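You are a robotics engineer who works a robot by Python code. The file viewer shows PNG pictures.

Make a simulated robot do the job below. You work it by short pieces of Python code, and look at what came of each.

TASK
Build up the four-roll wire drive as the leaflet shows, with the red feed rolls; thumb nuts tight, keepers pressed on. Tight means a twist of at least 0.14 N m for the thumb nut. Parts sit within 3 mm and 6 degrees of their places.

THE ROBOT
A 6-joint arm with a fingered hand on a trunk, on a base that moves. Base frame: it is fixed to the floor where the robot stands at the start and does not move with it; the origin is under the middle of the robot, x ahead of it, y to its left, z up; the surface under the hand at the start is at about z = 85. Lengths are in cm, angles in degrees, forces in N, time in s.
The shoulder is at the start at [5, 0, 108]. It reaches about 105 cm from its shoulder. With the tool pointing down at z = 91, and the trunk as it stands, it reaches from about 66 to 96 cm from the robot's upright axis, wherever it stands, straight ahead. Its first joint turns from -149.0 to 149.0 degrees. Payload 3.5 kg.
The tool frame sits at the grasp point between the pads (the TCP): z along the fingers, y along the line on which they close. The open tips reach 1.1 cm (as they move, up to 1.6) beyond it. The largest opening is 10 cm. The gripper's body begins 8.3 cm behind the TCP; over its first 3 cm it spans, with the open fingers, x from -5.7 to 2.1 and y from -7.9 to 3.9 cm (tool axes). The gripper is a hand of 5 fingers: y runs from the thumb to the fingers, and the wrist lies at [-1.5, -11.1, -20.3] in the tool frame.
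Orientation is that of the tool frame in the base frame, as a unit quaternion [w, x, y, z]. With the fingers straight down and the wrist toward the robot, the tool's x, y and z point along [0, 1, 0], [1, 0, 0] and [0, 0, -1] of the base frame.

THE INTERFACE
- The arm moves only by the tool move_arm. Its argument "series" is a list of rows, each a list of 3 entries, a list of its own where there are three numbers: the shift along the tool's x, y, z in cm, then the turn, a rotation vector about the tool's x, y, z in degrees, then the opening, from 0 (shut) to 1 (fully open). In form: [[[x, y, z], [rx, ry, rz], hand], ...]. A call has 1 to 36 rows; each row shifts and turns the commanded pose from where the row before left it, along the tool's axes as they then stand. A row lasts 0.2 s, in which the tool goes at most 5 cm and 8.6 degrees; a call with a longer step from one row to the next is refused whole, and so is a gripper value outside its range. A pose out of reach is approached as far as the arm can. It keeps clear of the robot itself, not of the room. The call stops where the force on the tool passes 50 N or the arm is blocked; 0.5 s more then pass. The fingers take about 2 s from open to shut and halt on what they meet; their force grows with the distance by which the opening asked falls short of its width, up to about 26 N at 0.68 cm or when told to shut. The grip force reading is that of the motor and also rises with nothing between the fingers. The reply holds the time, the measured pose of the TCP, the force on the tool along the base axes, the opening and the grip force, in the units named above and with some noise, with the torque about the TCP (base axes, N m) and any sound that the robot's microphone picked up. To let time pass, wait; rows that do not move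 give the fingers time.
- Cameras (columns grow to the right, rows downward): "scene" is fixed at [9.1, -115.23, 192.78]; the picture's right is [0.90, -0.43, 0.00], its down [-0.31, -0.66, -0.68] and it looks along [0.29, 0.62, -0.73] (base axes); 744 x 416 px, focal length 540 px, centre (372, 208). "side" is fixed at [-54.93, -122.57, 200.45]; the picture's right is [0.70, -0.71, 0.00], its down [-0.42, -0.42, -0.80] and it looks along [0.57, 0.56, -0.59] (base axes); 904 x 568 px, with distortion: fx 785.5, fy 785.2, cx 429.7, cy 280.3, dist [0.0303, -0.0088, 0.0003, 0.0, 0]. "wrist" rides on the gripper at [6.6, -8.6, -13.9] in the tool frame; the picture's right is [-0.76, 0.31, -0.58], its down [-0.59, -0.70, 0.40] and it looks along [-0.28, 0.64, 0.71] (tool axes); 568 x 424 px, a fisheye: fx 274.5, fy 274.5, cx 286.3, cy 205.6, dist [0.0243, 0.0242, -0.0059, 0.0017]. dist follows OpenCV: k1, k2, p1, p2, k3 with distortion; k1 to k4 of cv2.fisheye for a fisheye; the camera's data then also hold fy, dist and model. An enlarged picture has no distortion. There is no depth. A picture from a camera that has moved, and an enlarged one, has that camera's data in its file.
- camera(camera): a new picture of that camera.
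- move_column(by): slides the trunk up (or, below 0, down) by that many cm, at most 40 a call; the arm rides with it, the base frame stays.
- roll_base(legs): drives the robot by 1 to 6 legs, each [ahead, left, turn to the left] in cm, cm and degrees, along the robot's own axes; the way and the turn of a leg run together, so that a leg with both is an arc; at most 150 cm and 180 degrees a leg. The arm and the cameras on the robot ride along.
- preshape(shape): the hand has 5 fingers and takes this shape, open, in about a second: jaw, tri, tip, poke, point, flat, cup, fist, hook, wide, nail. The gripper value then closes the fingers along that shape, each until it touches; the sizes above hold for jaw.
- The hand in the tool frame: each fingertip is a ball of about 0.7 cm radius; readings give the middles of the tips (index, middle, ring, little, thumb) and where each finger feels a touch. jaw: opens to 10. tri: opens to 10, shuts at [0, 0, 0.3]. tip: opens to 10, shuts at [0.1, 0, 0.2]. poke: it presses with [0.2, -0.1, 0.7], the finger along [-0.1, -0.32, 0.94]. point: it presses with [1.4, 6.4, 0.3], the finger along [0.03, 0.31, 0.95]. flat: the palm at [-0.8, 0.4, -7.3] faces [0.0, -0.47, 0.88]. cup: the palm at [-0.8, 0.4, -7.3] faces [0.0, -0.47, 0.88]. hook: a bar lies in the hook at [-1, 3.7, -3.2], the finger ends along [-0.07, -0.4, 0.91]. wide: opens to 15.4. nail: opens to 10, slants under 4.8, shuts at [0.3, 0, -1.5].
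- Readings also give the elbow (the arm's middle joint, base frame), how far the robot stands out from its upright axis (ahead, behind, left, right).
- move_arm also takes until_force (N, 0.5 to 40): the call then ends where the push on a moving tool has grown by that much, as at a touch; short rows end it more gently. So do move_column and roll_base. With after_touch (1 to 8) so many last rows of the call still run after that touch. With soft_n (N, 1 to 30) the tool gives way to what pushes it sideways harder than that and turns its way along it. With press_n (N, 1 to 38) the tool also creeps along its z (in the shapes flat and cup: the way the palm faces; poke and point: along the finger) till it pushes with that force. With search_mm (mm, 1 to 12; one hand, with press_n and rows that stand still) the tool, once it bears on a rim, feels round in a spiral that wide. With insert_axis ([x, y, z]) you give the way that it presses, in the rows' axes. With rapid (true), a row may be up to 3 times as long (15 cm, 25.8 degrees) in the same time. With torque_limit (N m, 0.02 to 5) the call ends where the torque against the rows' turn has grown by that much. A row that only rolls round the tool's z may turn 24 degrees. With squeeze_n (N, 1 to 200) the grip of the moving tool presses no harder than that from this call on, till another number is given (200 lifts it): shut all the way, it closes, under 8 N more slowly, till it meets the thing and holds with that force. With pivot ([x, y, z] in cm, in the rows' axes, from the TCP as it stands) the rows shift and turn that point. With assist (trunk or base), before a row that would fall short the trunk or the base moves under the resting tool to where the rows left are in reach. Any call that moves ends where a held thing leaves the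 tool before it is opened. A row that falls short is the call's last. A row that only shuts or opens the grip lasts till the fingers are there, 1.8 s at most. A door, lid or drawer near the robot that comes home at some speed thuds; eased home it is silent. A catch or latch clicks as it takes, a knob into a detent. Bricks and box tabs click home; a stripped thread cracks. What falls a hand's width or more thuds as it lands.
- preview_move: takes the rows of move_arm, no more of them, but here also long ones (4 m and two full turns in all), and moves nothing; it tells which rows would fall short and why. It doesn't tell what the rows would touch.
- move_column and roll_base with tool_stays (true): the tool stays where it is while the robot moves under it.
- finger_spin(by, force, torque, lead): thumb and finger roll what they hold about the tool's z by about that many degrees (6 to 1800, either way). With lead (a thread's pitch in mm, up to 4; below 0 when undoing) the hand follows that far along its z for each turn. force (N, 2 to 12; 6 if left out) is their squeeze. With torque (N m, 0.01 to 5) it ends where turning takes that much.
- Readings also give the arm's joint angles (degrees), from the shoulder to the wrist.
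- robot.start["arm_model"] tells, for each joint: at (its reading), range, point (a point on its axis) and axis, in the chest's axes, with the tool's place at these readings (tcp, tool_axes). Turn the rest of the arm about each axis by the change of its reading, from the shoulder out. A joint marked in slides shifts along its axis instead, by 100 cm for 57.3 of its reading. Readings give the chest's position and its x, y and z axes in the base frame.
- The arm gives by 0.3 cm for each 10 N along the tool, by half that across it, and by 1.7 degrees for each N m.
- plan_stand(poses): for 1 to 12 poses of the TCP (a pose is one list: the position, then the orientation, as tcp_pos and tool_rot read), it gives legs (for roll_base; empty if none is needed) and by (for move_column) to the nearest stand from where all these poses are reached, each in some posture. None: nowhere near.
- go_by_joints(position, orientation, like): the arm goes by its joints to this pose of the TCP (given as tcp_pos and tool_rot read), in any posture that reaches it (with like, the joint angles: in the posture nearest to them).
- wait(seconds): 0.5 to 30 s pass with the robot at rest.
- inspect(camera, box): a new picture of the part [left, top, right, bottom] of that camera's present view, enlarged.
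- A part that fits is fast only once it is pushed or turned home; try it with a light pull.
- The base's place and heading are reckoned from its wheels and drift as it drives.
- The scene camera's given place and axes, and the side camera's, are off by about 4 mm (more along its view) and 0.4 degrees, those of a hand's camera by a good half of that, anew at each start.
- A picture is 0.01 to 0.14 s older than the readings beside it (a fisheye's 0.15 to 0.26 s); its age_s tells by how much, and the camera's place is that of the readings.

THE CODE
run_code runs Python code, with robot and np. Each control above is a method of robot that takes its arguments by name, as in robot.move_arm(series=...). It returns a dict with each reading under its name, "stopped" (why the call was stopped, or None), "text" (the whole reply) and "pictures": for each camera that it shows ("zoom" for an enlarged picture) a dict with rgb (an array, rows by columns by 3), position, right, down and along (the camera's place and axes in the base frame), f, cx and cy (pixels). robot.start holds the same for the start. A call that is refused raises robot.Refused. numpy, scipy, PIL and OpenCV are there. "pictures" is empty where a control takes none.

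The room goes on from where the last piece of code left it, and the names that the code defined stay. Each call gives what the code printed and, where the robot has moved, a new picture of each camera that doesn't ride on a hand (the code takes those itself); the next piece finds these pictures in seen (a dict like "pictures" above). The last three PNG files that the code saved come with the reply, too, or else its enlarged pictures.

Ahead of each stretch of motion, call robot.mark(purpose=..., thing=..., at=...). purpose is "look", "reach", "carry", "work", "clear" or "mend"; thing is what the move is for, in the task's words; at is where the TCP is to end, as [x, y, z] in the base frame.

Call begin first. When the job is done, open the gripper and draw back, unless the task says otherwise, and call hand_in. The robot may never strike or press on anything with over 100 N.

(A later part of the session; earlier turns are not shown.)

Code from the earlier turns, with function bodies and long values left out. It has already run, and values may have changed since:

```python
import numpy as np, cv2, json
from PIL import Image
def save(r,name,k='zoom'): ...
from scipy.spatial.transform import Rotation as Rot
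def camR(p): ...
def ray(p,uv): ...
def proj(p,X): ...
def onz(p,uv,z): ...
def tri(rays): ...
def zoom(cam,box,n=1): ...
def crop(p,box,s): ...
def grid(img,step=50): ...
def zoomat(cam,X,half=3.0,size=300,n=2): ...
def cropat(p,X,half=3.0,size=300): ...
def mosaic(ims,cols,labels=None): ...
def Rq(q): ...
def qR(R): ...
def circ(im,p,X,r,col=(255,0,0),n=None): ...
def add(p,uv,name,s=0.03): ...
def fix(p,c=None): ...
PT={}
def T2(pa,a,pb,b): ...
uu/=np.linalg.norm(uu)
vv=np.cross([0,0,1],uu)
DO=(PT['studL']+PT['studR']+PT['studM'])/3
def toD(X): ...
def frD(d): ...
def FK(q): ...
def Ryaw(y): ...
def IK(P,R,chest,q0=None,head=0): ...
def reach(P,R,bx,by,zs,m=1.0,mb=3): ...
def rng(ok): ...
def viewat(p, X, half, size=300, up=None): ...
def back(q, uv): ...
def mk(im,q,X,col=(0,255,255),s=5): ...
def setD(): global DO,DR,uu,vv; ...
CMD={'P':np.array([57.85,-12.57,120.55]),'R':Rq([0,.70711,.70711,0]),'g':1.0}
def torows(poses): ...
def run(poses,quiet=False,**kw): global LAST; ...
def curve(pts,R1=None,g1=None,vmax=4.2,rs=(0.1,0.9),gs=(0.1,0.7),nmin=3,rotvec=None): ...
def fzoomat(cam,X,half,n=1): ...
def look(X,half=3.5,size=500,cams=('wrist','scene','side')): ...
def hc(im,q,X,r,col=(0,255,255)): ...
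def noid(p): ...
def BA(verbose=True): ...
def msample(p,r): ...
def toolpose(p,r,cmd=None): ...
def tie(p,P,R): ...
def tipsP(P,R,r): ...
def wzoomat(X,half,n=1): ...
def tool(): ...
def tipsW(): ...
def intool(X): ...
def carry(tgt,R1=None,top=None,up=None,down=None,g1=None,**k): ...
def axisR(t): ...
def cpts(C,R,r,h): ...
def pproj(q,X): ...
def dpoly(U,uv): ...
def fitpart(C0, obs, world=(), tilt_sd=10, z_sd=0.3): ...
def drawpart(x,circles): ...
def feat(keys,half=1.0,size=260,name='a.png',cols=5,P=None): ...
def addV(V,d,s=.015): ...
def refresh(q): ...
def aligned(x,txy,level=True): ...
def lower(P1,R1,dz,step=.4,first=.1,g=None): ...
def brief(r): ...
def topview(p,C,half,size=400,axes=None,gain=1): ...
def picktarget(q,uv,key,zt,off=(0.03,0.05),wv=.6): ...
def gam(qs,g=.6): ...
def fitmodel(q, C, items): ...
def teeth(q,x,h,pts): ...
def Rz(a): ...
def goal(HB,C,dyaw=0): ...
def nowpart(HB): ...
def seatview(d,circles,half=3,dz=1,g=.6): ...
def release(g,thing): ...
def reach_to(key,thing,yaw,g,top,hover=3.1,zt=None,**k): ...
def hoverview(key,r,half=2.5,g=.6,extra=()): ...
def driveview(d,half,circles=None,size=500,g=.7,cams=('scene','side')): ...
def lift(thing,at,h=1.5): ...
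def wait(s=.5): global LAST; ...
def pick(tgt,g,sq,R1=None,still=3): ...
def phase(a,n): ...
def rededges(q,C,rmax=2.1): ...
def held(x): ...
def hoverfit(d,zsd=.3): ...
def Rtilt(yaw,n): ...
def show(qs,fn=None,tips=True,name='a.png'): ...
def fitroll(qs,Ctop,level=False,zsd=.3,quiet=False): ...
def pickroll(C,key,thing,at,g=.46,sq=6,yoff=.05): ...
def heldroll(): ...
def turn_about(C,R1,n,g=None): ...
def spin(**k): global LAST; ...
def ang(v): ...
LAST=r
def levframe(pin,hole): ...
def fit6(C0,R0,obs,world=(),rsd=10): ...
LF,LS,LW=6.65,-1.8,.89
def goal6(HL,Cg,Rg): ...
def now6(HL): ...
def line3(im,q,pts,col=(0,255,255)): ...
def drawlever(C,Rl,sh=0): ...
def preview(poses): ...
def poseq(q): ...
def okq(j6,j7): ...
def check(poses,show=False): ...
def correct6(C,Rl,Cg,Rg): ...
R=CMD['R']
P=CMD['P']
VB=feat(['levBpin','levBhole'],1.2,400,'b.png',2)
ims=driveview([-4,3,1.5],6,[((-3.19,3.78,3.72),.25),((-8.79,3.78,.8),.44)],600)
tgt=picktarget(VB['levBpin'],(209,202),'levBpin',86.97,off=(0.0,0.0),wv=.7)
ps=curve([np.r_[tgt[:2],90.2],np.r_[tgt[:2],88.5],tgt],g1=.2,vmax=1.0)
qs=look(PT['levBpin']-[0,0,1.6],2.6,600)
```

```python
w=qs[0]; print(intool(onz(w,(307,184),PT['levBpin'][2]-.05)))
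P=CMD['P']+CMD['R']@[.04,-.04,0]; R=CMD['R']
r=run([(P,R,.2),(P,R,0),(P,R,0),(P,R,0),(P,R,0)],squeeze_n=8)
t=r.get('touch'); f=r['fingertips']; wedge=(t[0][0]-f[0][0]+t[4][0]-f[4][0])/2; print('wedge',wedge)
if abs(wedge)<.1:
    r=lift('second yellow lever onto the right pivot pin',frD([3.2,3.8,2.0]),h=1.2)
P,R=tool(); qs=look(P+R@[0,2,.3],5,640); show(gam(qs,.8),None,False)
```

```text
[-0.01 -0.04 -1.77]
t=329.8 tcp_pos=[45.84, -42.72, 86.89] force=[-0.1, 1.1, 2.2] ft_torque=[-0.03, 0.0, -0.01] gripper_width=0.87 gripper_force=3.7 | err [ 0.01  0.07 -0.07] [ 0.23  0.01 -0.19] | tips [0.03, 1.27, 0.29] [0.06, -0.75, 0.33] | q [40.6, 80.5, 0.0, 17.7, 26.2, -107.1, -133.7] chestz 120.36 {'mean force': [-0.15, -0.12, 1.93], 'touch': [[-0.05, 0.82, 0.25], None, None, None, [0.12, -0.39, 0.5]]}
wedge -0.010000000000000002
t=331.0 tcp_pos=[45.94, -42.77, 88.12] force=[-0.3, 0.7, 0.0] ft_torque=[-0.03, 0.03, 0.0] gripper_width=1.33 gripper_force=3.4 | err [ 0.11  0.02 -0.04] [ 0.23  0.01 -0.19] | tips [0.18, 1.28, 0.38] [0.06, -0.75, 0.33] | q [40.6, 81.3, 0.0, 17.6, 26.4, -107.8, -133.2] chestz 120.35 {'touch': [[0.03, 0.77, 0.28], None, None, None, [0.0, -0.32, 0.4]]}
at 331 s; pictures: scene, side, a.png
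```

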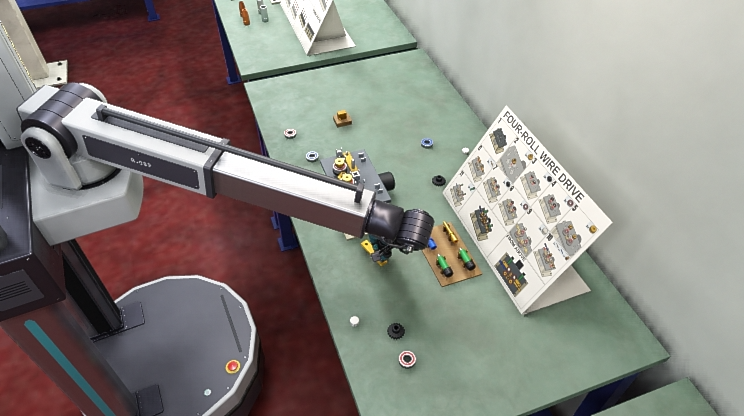

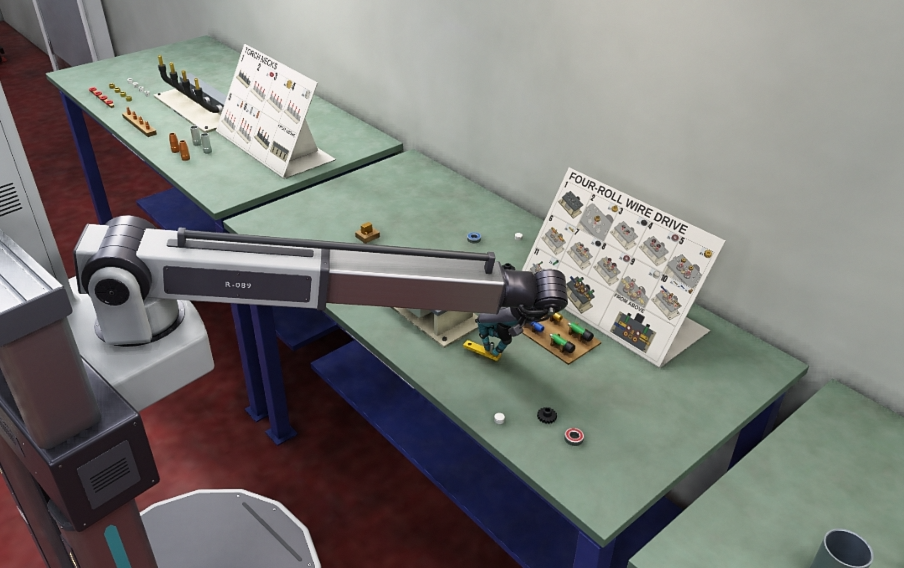

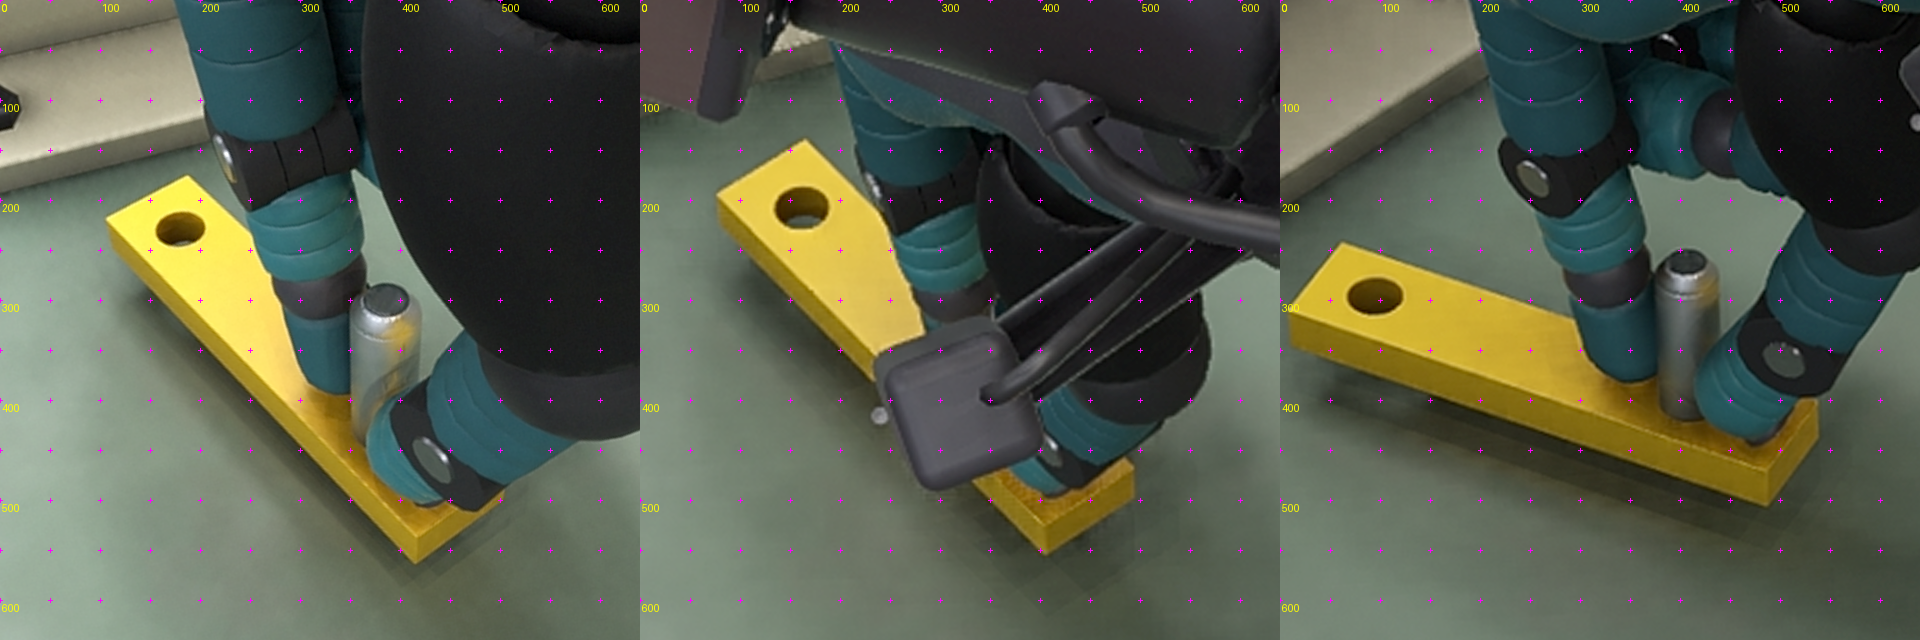

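```python
W_,S_,D_=qs
ob=[(W_,(LF,LW,.8),(106,218)),(W_,(LF,-LW,.8),(188,176)),(W_,(5.6,0,.8),(180,229)),(W_,(0,0,3.72),(386,301)),(W_,(LS,LW,.8),(416,535)),(W_,(LS,LW,0),(416,564)),(W_,(LS,-LW,0),(503,505)),
(S_,(LF,LW,.8),(77,193)),(S_,(LF,-LW,.8),(165,139)),(S_,(5.6,0,.8),(162,207)),(S_,(LS,LW,.8),(405,527)),(S_,(LS,LW,0),(405,555)),(S_,(LS,-LW,0),(494,498)),
(D_,(LF,LW,.8),(8,306)),(D_,(LF,-LW,.8),(62,242)),(D_,(5.6,0,.8),(95,296)),(D_,(0,0,3.72),(406,263)),(D_,(LS,LW,.8),(487,465)),(D_,(LS,LW,0),(487,505)),(D_,(LS,-LW,.8),(538,399))]
C,Rl,sh=fit6(PT['levBpin']+[0,0,-2.5],levframe(PT['levBpin'],PT['levBhole']),ob)
P,R=tool(); HL=(R.T@(C-sh-P),R.T@Rl); print(HL[0], P, CMD['P'])
show(qs,drawlever(C,Rl,sh))
RgR=np.array([uu,vv,[0,0,1]]).T; CgR=np.r_[(PT['pivR']-5.6*uu)[:2],DO[2]+2.85]
P1,R1=goal6(HL,CgR,RgR); print(P1,toD(P1),ang(R1[:,1]),R1)
print(LAST['text'])
```

```text
origin [ 45.93 -42.44  86.16] D [21.96  2.   -7.76] heading 101.6 pitch(X up) -0.5 roll(Y up) -1.6 wshift [-0.04  0.05  0.01] sd [0.03 0.03 0.04 0.25 0.46 0.15] rms 0.71
[-0.12  0.29  1.98] [ 45.88 -42.8   88.13] [ 45.83 -42.79  88.16]
[ 49.56 -23.62  98.77] [2.88 3.85 4.85] -101.93994786439141 [[ 0.98 -0.21  0.03]
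 [-0.21 -0.98 -0.01]
 [ 0.03  0.01 -1.  ]]
t: 331.0
tcp_pos: [45.94, -42.77, 88.12]
tool_rot: [0.0, -0.042, 0.999, 0.002]
force: [-0.3, 0.7, 0.0]
ft_torque: [-0.03, 0.03, 0.0]
gripper_width: 1.33
gripper_force: 3.4
shape: tip
fingertips: [[0.18, 1.28, 0.38], [-0.87, -1.33, -4.09], [-2.27, -1.9, -4.92], [-3.22, -1.68, -5.82], [0.06, -0.75, 0.33]]
touch: [[0.03, 0.77, 0.28], -, -, -, [0.0, -0.32, 0.4]]
joint angles: [40.6, 81.3, 0.0, 17.6, 26.4, -107.8, -133.2]
elbow: [40.86, -47.17, 109.63]
joints allow a turn about the tool's z of: [280.0, -20.0]
trunk travel left (down, up): [-69.8, 1.2]
robot x, y, heading: [-15.72, -2.78, -0.1]
stands out: [69.5, 34.7, 31.0, 57.1]
chest position: [-15.8, -3.14, 120.35]
chest axes: [[1.0, -0.0009, 0.0006], [0.0009, 1.0, 0.0004], [-0.0006, -0.0004, 1.0]]
at 331 s; pictures: a.png
```

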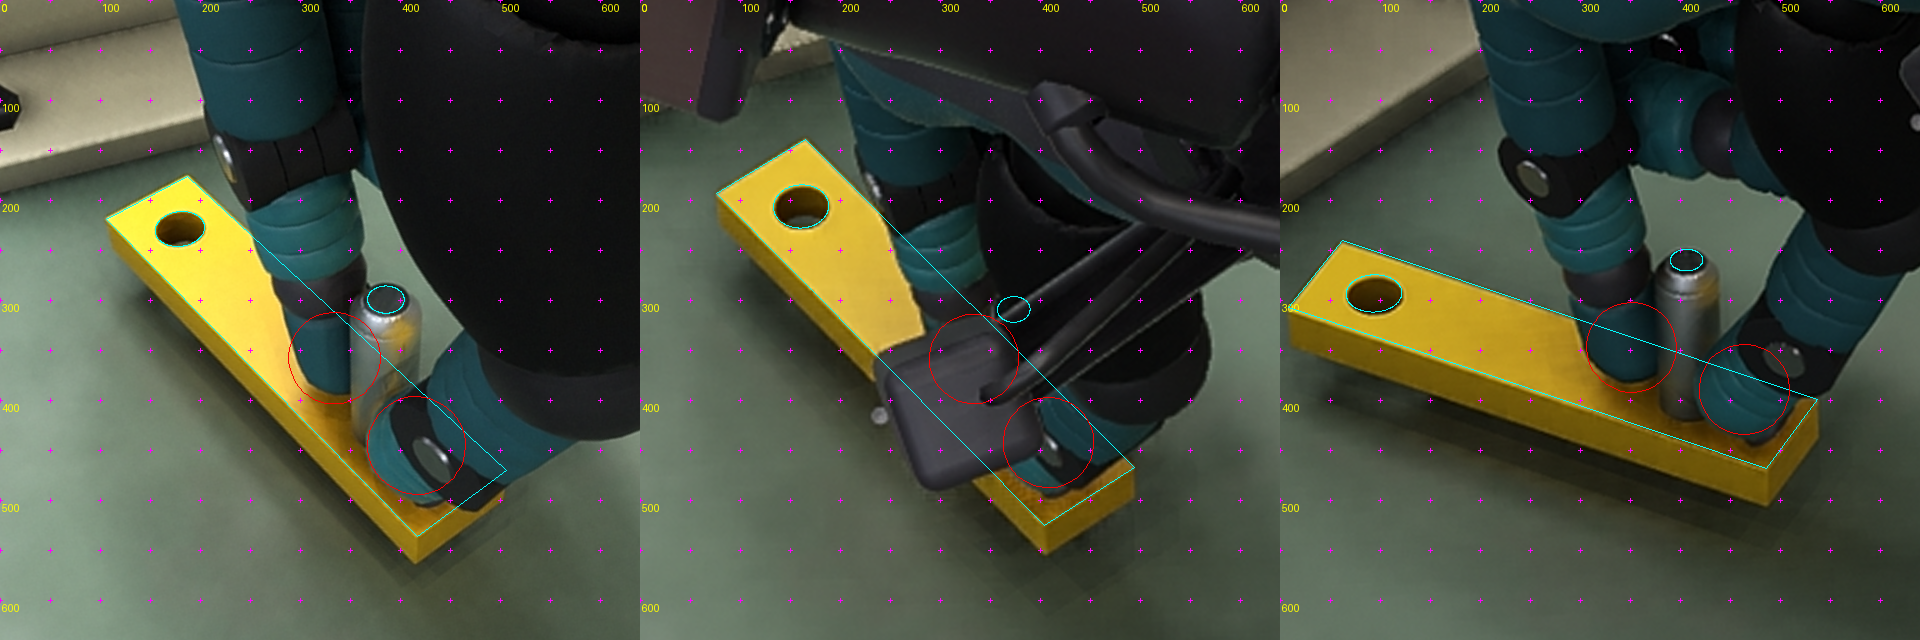

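```python
P0=CMD['P'].copy()
def rv_long(R0,R1,sign):
    rv=Rot.from_matrix(R1@R0.T).as_rotvec(); a=np.linalg.norm(rv); ax=rv/a
    if np.sign(ax[2])!=sign: ax=-ax; a=2*np.pi-a
    return np.degrees(ax*a)
rv=rv_long(CMD['R'],R1,-1); print(rv)
for zl in (90,91.5,93):
    pts=[P0+[0,0,1.2],np.r_[P0[:2],zl],np.r_[P0[:2]+[.5,0],zl+1],np.r_[P0[:2]+[1,1],zl+3],np.r_[47.5,-40,102],np.r_[P1[:2],104],np.r_[P1[:2],101.5],P1]
    ps=curve(pts,R1,vmax=2.6,rs=(.03,.88),rotvec=rv); print(zl,len(ps))
    ok=check(ps[:36],False); print(ok)
    print(np.array([np.r_[p,ang(R[:,1])] for p,R,g in ps]).round(1)[::2])
Image.fromarray(robot.camera(camera='side')['pictures']['side']['rgb']).save('b.png')
```

```text
[   2.76   -0.7  -196.91]
90 34
True
[[  45.8  -42.8   88.2   95. ]
 [  45.8  -42.8   88.8   91.4]
 [  45.9  -42.8   90.    80.4]
 [  46.5  -42.4   91.6   64.4]
 [  46.8  -41.7   93.8   48.4]
 [  47.1  -41.1   96.2   32.4]
 [  47.3  -40.    98.5   16.3]
 [  47.6  -38.3  100.3    0.3]
 [  47.9  -36.2  101.5  -15.7]
 [  48.3  -33.8  102.3  -31.8]
 [  48.6  -31.4  102.8  -47.8]
 [  48.9  -28.9  103.1  -63.8]
 [  49.2  -26.4  103.   -79.9]
 [  49.5  -24.3  102.3  -94.1]
 [  49.6  -23.7  100.6 -101.2]
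 [  49.6  -23.6   99.4 -101.9]
 [  49.6  -23.6   98.8 -101.9]]
91.5 34
True
[[  45.8  -42.8   88.2   95. ]
 [  45.8  -42.8   88.8   91.4]
 [  45.8  -42.8   90.    80.4]
 [  46.   -42.8   91.8   64.4]
 [  46.6  -42.1   94.    48.4]
 [  47.   -41.4   96.4   32.4]
 [  47.3  -40.3   98.7   16.3]
 [  47.6  -38.6  100.5    0.3]
 [  47.9  -36.4  101.6  -15.7]
 [  48.2  -33.9  102.4  -31.8]
 [  48.6  -31.5  102.8  -47.8]
 [  48.9  -29.   103.1  -63.8]
 [  49.2  -26.5  103.1  -79.9]
 [  49.5  -24.3  102.3  -94.1]
 [  49.6  -23.7  100.6 -101.2]
 [  49.6  -23.6   99.4 -101.9]
 [  49.6  -23.6   98.8 -101.9]]
93 34
True
[[  45.8  -42.8   88.2   95. ]
 [  45.8  -42.8   88.8   91.4]
 [  45.8  -42.8   90.    80.4]
 [  45.9  -42.8   91.9   64.4]
 [  46.3  -42.6   94.2   48.4]
 [  46.8  -41.7   96.5   32.4]
 [  47.2  -40.7   98.9   16.3]
 [  47.5  -38.9  100.6    0.3]
 [  47.9  -36.6  101.7  -15.7]
 [  48.2  -34.1  102.4  -31.8]
 [  48.5  -31.6  102.8  -47.8]
 [  48.9  -29.1  103.1  -63.8]
 [  49.2  -26.5  103.1  -79.9]
 [  49.5  -24.3  102.3  -94.1]
 [  49.5  -23.7  100.7 -101.2]
 [  49.6  -23.6   99.5 -101.9]
 [  49.6  -23.6   98.8 -101.9]]
at 331 s; pictures: scene, side, b.png
```

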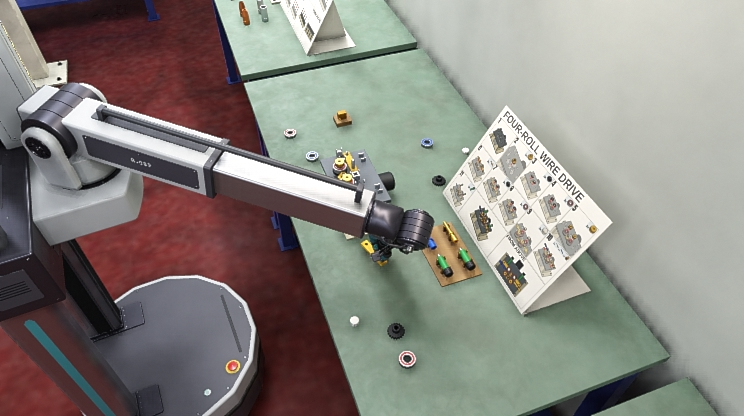

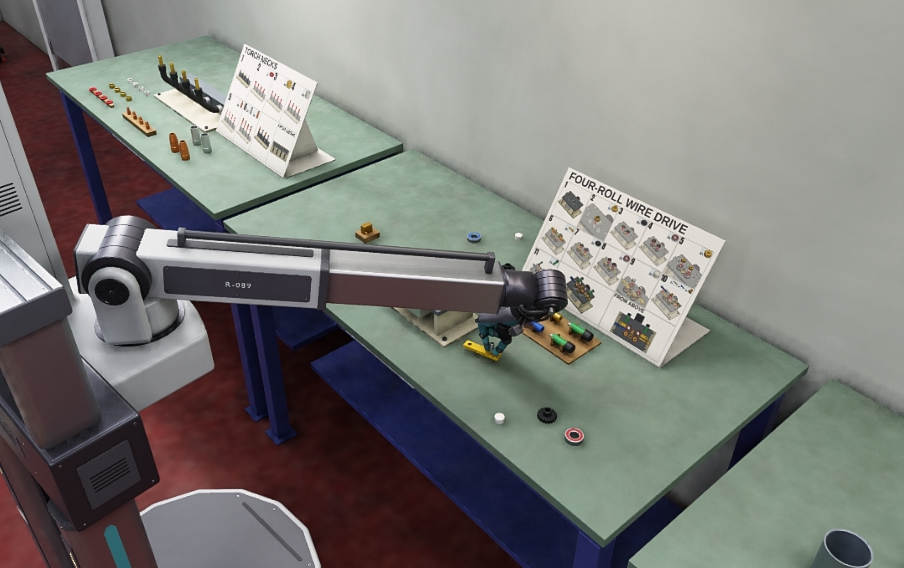

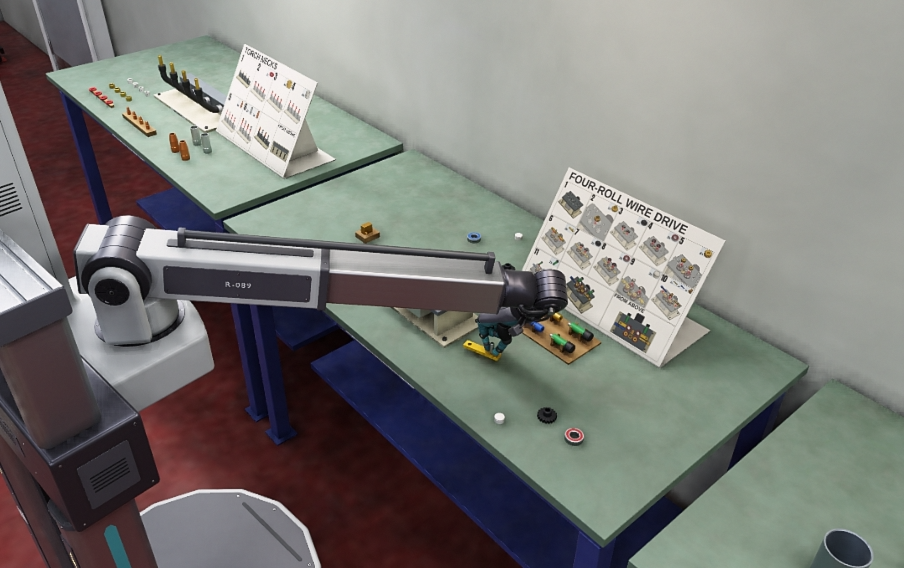

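```python
zl=91.5
pts=[P0+[0,0,1.2],np.r_[P0[:2],zl],np.r_[P0[:2]+[.5,0],zl+1],np.r_[P0[:2]+[1,1],zl+3],np.r_[47.5,-40,102],np.r_[P1[:2],104],np.r_[P1[:2],101.5],P1]
ps=curve(pts,R1,vmax=2.6,rs=(.03,.88),rotvec=rv); assert check(ps)
robot.mark(purpose='carry',thing='right lever',at=[float(v) for v in (P1-[0,0,2.85]).round(1)])
r=run(ps); print(r['fingertips'],r.get('touch'))
C,Rl=now6(HL); print(toD(C))
qs=look(C+Rl@[2.4,0,.3],5.2,640); show(qs,drawlever(C,Rl),tips=False)
```

```text
t=338.2 tcp_pos=[49.63, -23.65, 98.89] force=[1.1, 0.1, -0.3] ft_torque=[0.01, -0.01, 0.0] gripper_width=0.6 gripper_force=3.6 | err [ 0.07 -0.03  0.12] [ 0.02  0.08 -0.24] | tips [0.18, 1.28, 0.38] [0.14, -0.8, 0.28] | q [8.6, 88.8, 0.0, 7.7, -37.4, -90.1, 94.5] chestz 120.21 {'touch': [[-0.06, 0.8, 0.3], None, None, None, [0.03, -0.32, 0.28]]}
[[0.18, 1.28, 0.38], [-0.77, -1.51, -4.42], [-2.27, -1.9, -4.92], [-3.24, -1.8, -5.84], [0.14, -0.8, 0.28]] [[-0.06, 0.8, 0.3], None, None, None, [0.03, -0.32, 0.28]]
[3.18 3.76 2.95]
at 338 s; pictures: scene, side, a.png
```

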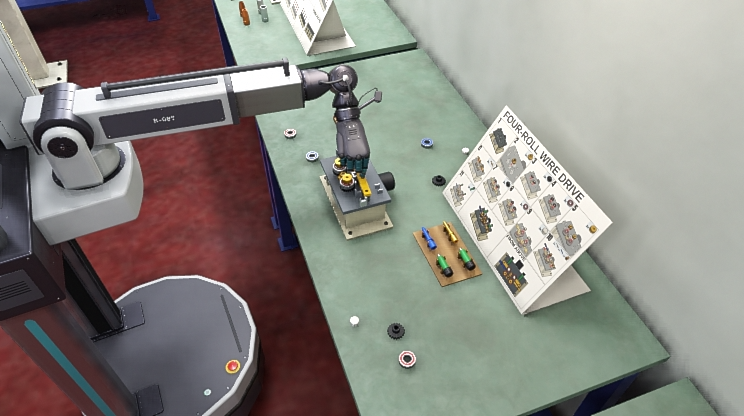

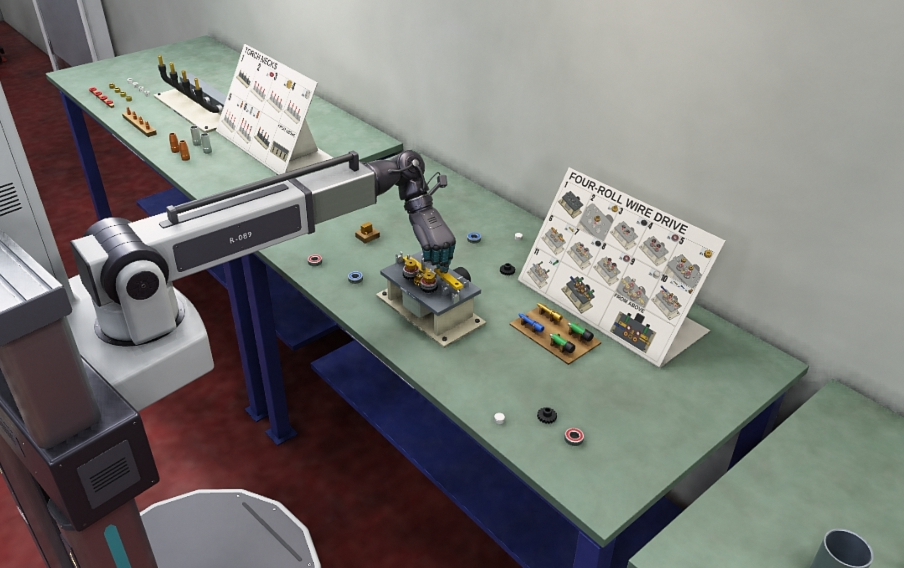

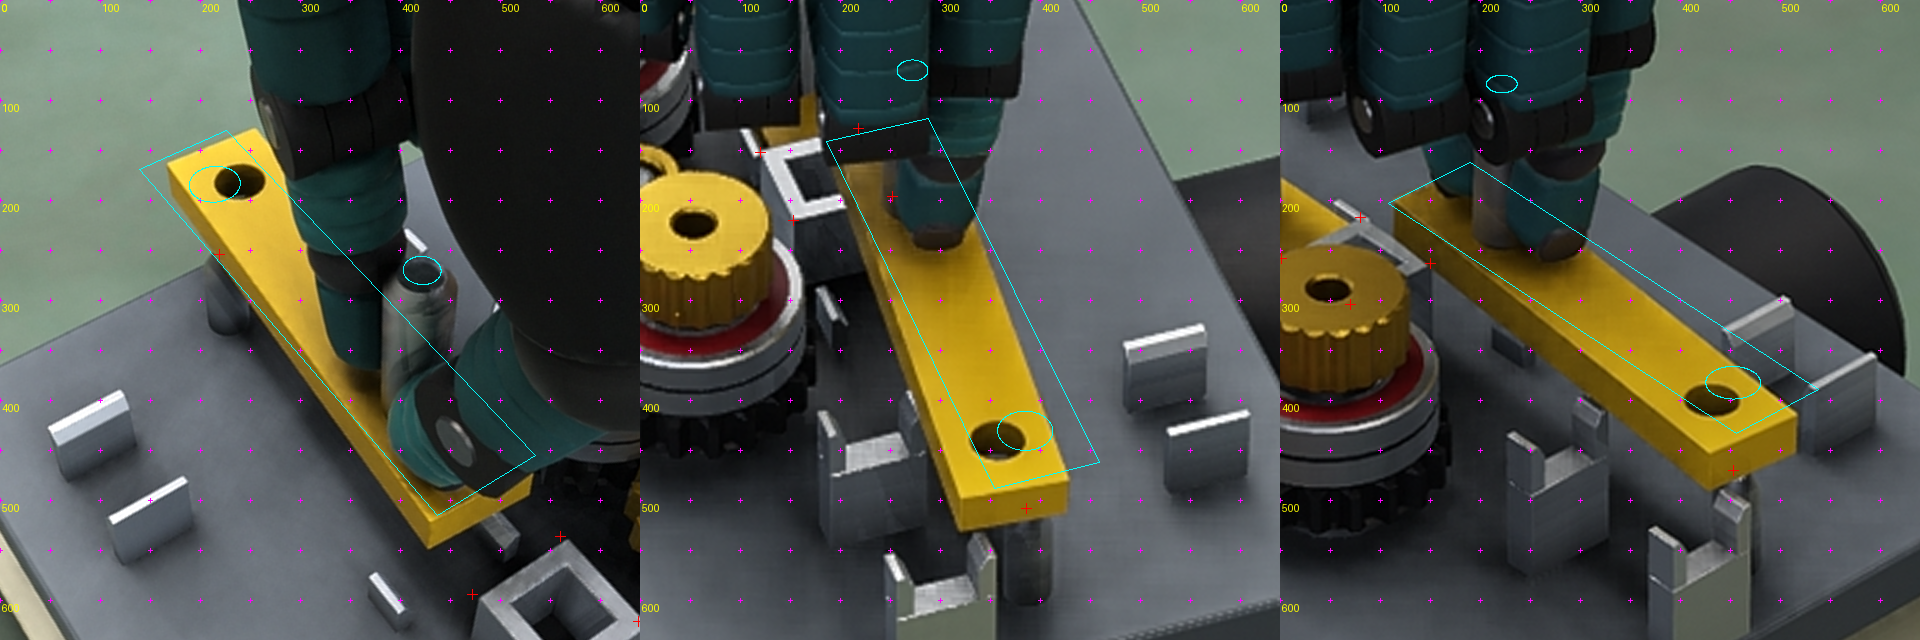

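```python
W_,S_,D_=qs
ob=[(W_,(LF,LW,.8),(167,162)),(W_,(LF,-LW,.8),(255,129)),(W_,(5.6,0,.8),(239,181)),(W_,(0,0,3.72),(422,272)),(W_,(LS,LW,.8),(428,517)),(W_,(LS,LW,0),(428,548)),
(S_,(5.6,0,.8),(357,440)),(S_,(LF,-LW,.8),(321,498)),(S_,(LF,LW,.8),(428,483)),(S_,(LF,-LW,0),(320,531)),(S_,(LF,LW,0),(427,515)),
(D_,(5.6,0,.8),(432,399)),(D_,(LF,-LW,.8),(433,453)),(D_,(LF,LW,.8),(516,412)),(D_,(LF,-LW,0),(431,490)),(D_,(LS,-LW,.8),(113,205))]
C,Rl,sh=fit6(C,Rl,ob,world=[(W_,PT['sBR'],(480,598)),(W_,PT['sFR'],(567,540))])
print(toD(C+Rl@[5.6,0,0]),toD(PT['pivR']))
def fn(im,q):
    drawlever(C,Rl,sh)(im,q); s=sh if q['src']['cam']=='wrist' else 0
    hc(im,q,np.r_[PT['pivR'][:2],DO[2]]-s,.4,(255,0,0))
show(qs,fn,tips=False)
```

```text
origin [ 49.4  -23.94  96.82] D [3.22 3.72 2.9 ] heading -99.8 pitch(X up) -0.7 roll(Y up) -0.8 wshift [ 0.01 -0.08  0.01] sd [0.03 0.02 0.03 0.32 0.55 0.2 ] rms 0.93
[8.8  3.29 2.83] [8.78 3.78 1.96]
at 338 s; pictures: a.png
```

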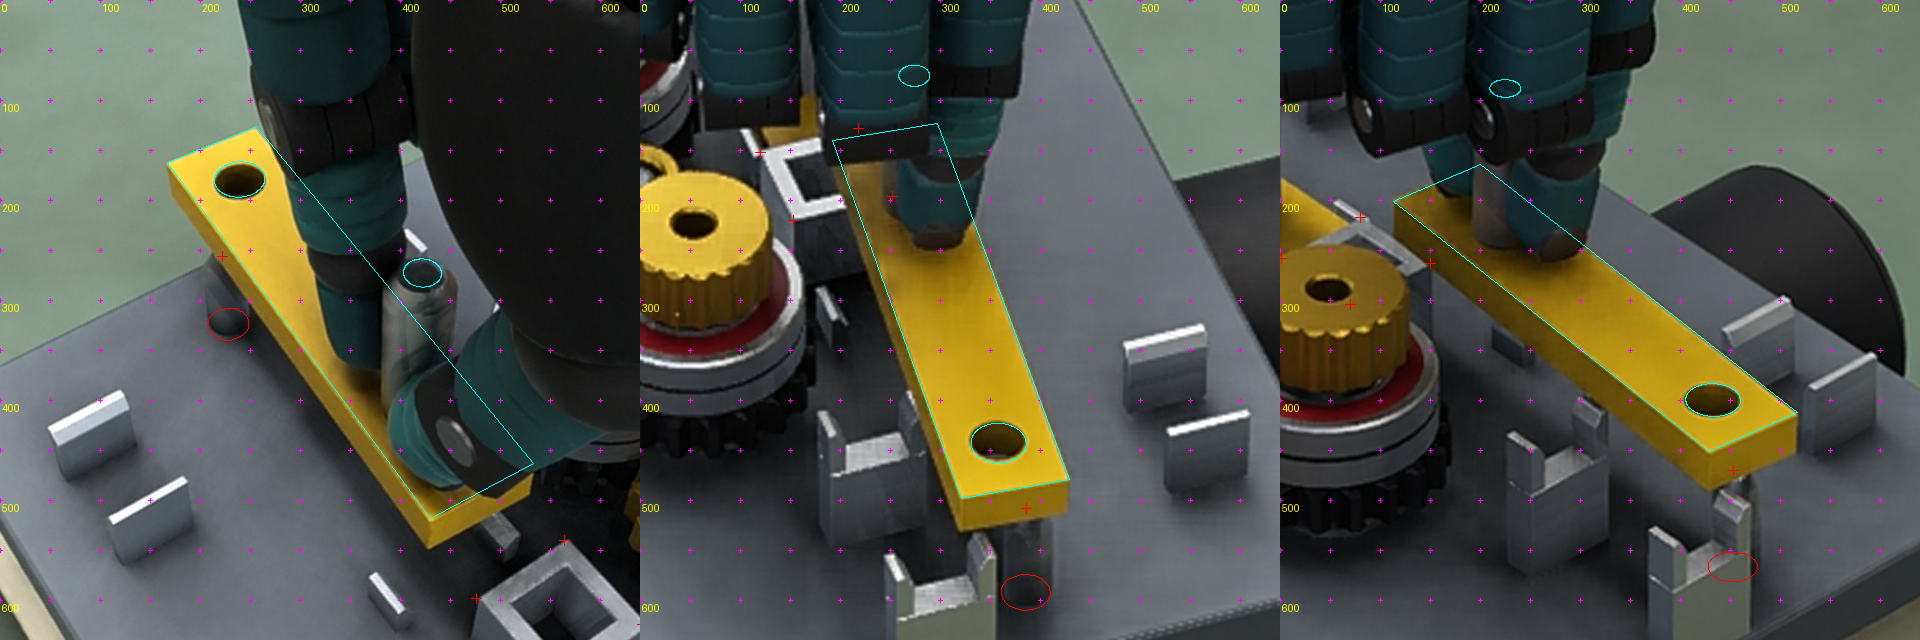

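```python
Cg=np.r_[(PT['pivR']-5.6*uu+.02*vv)[:2],DO[2]+2.9]
P1,R1=correct6(C,Rl,Cg,RgR); print(P1-CMD['P'])
P,R=tool(); HL=(R.T@(C-P),R.T@Rl); shL=sh
ps=lower(P1,R1,.75,step=.35,first=.05); r=run(ps,until_force=3); print(r['fingertips'])
C,Rl=now6(HL); print(toD(C),toD(C+Rl@[5.6,0,0]))
qs=look(C+Rl@[2.8,0,.1],5.0,640); show(qs,fn,tips=False)
```

```text
[ 0.03  0.06 -0.  ]
t=339.5 tcp_pos=[49.75, -23.42, 98.18] force=[0.2, -0.8, 0.2] ft_torque=[0.0, 0.02, -0.01] gripper_width=0.6 gripper_force=3.2 | err [0.16 0.13 0.16] [ 0.35  0.21 -0.44] | tips [0.18, 1.28, 0.38] [0.14, -0.8, 0.28] | q [8.4, 88.0, 0.0, 7.1, -37.7, -86.3, 92.1] chestz 120.21 {'touch': [[-0.03, 0.81, 0.33], None, None, None, [0.01, -0.38, 0.3]]}
[[0.18, 1.28, 0.38], [-0.77, -1.51, -4.42], [-2.27, -1.9, -4.92], [-3.24, -1.8, -5.84], [0.14, -0.8, 0.28]]
[3.04 3.83 2.14] [8.64 3.82 2.1 ]
at 340 s; pictures: scene, side, a.png
```

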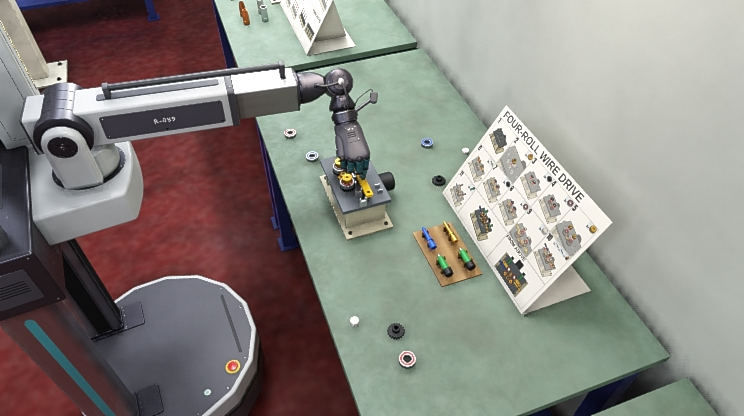

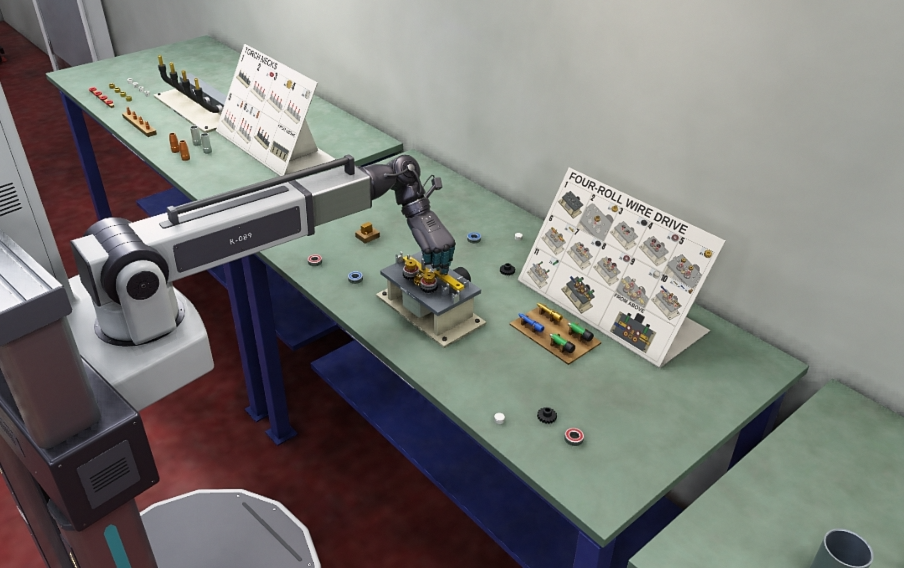

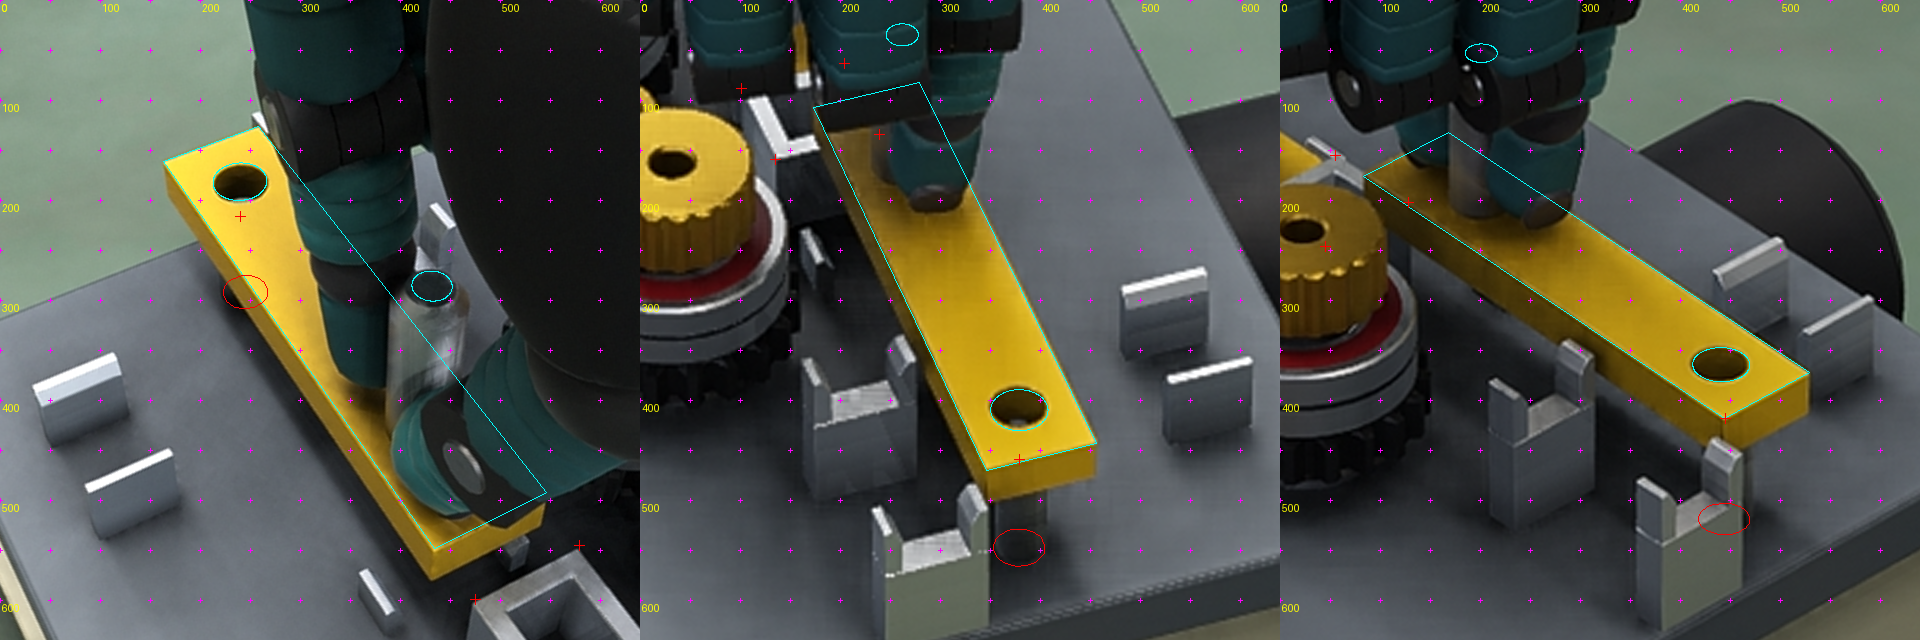

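```python
Cg=np.r_[(PT['pivR']-5.6*uu)[:2],C[2]]
P1,R1=correct6(C,Rl,Cg,RgR); print(P1-CMD['P'], toD(P1)-toD(CMD['P']))
ps=lower(P1,R1,1.0,step=.33,first=.03); r=run(ps,until_force=3); print(r['fingertips'])
C,Rl=now6(HL); print(toD(C),toD(C+Rl@[5.6,0,0]))
qs=look(C+Rl@[2.2,0,.6],5.2,640); show(qs,fn,tips=False)
```

```text
[-0.06 -0.12 -0.  ] [ 0.13 -0.05 -0.  ]
t=340.8 tcp_pos=[49.59, -23.69, 97.14] force=[0.2, -0.9, 0.0] ft_torque=[0.02, 0.02, 0.0] gripper_width=0.6 gripper_force=3.0 | err [ 0.06 -0.02  0.12] [ 0.17  0.51 -0.47] | tips [0.18, 1.28, 0.38] [0.14, -0.8, 0.28] | q [8.5, 87.0, 0.0, 7.2, -38.3, -85.6, 92.6] chestz 120.2 {'touch': [[0.03, 0.85, 0.27], None, None, None, [0.02, -0.29, 0.27]]}
[[0.18, 1.28, 0.38], [-0.77, -1.51, -4.42], [-2.27, -1.9, -4.92], [-3.24, -1.8, -5.84], [0.14, -0.8, 0.28]]
[3.3  3.8  1.16] [8.9  3.8  1.18]
at 341 s; pictures: scene, side, a.png
```

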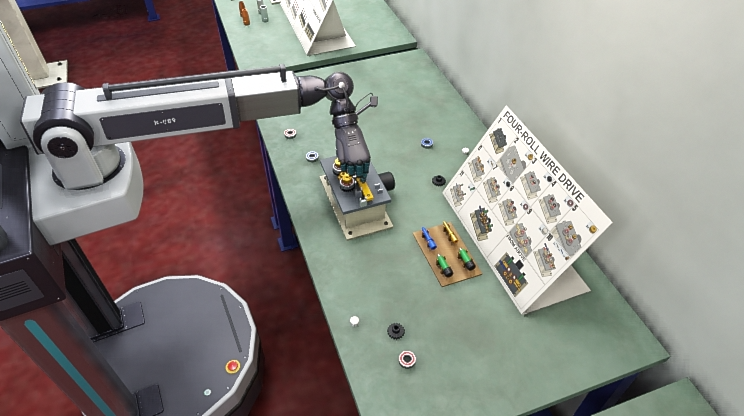

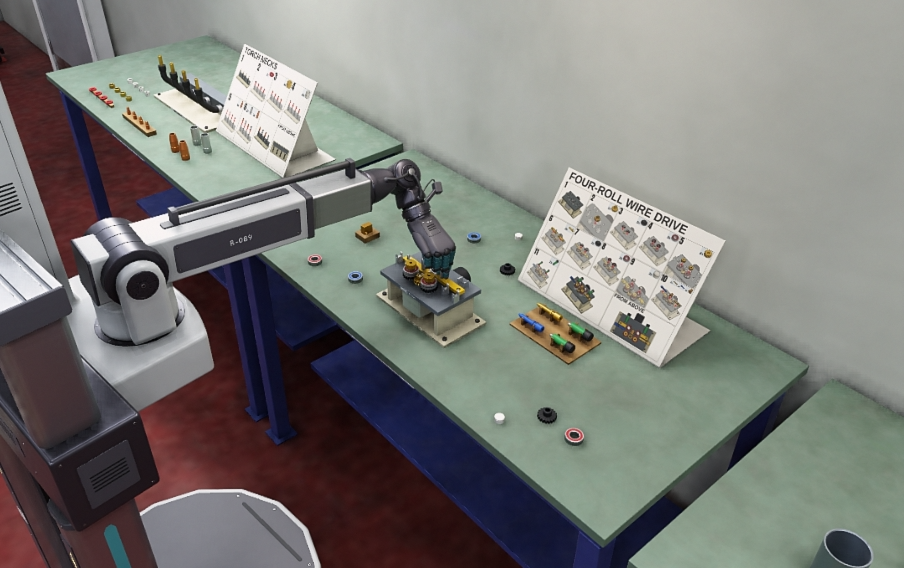

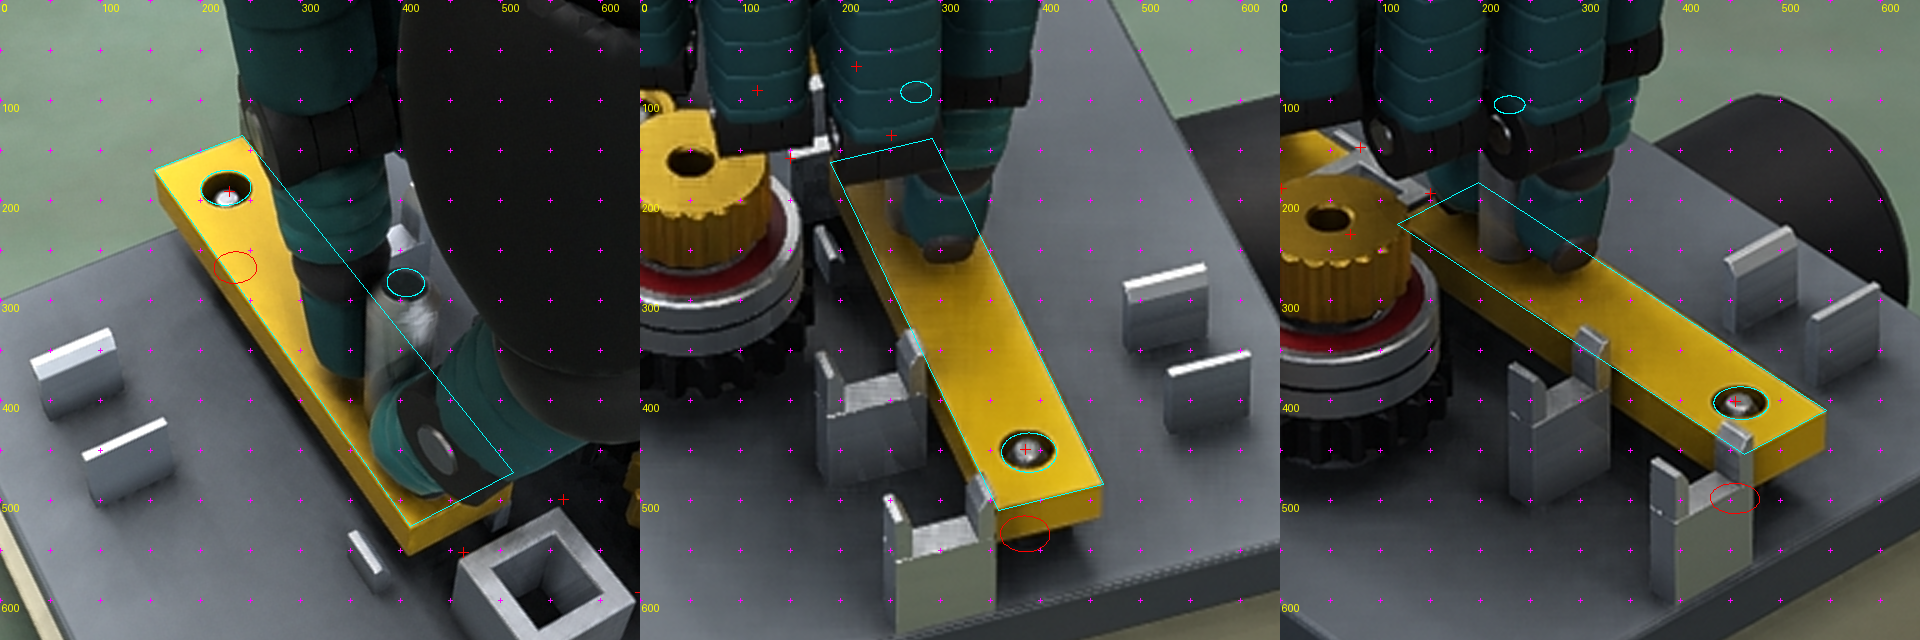

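```python
W_,S_,D_=qs
for nm,a,b in [('ring corner',(80,153),(101,177)),('middle corner',(192,183),(222,180)),('nut hole',(50,160),(48,218))]:
    o=tri([ray(S_,a),ray(D_,b)]); X=o[0] if isinstance(o,tuple) else o
    print(nm,o,toD(X),intool(X))
```

```text
ring corner (array([ 45.7 , -24.81,  99.69]), [np.float64(0.052013963778942844), np.float64(0.052013963778942796)]) [4.43 0.12 5.77] [-3.62  1.71 -2.68]
middle corner (array([ 47.07, -26.13,  99.59]), [np.float64(0.01410238855765404), np.float64(0.014102388557667728)]) [5.61 1.61 5.67] [-2.09  2.83 -2.5 ]
nut hole (array([ 45.7 , -23.55,  98.34]), [np.float64(0.021040555752590038), np.float64(0.021040555752582644)]) [3.17 0.01 4.42] [-3.83  0.44 -1.36]
at 341 s; pictures: none, as the robot has not moved
```

```python
P1=CMD['P']-.05*uu
ps=[(P1-[0,0,z],CMD['R'],0) for z in (.2,.5,.8,1.02,1.16)]
r=run(ps,until_force=3); print(r['fingertips'])
C,Rl=now6(HL); print(toD(C),toD(C+Rl@[5.6,0,0]))
qs=look(C+Rl@[1.6,0,1.2],5.2,640); show(qs,fn,tips=True)
```

```text
t=342.7 tcp_pos=[49.63, -23.42, 96.01] force=[-0.1, -0.3, -0.4] ft_torque=[0.01, -0.01, 0.0] gripper_width=1.47 gripper_force=5.3 | err [0.1  0.2  0.15] [ 0.17  0.51 -0.47] | tips [0.18, 1.28, 0.38] [0.09, -0.67, 0.26] | q [8.4, 85.9, 0.0, 7.2, -38.3, -84.8, 93.4] chestz 120.2 {'stopped': "stopped in row 5: the force on the tool changed by as much as was asked; the commanded pose now lies on the row's line, as far along as the tool got", 'touch': [[0.03, 0.82, 0.26], None, None, None, [0.05, -0.2, 0.33]]}
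[[0.18, 1.28, 0.38], [-0.83, -1.52, -4.48], [-2.27, -1.97, -5.18], [-3.24, -1.72, -5.9], [0.09, -0.67, 0.26]]
[3.1  3.8  0.06] [8.7  3.79 0.08]
at 343 s; pictures: scene, side, a.png
```

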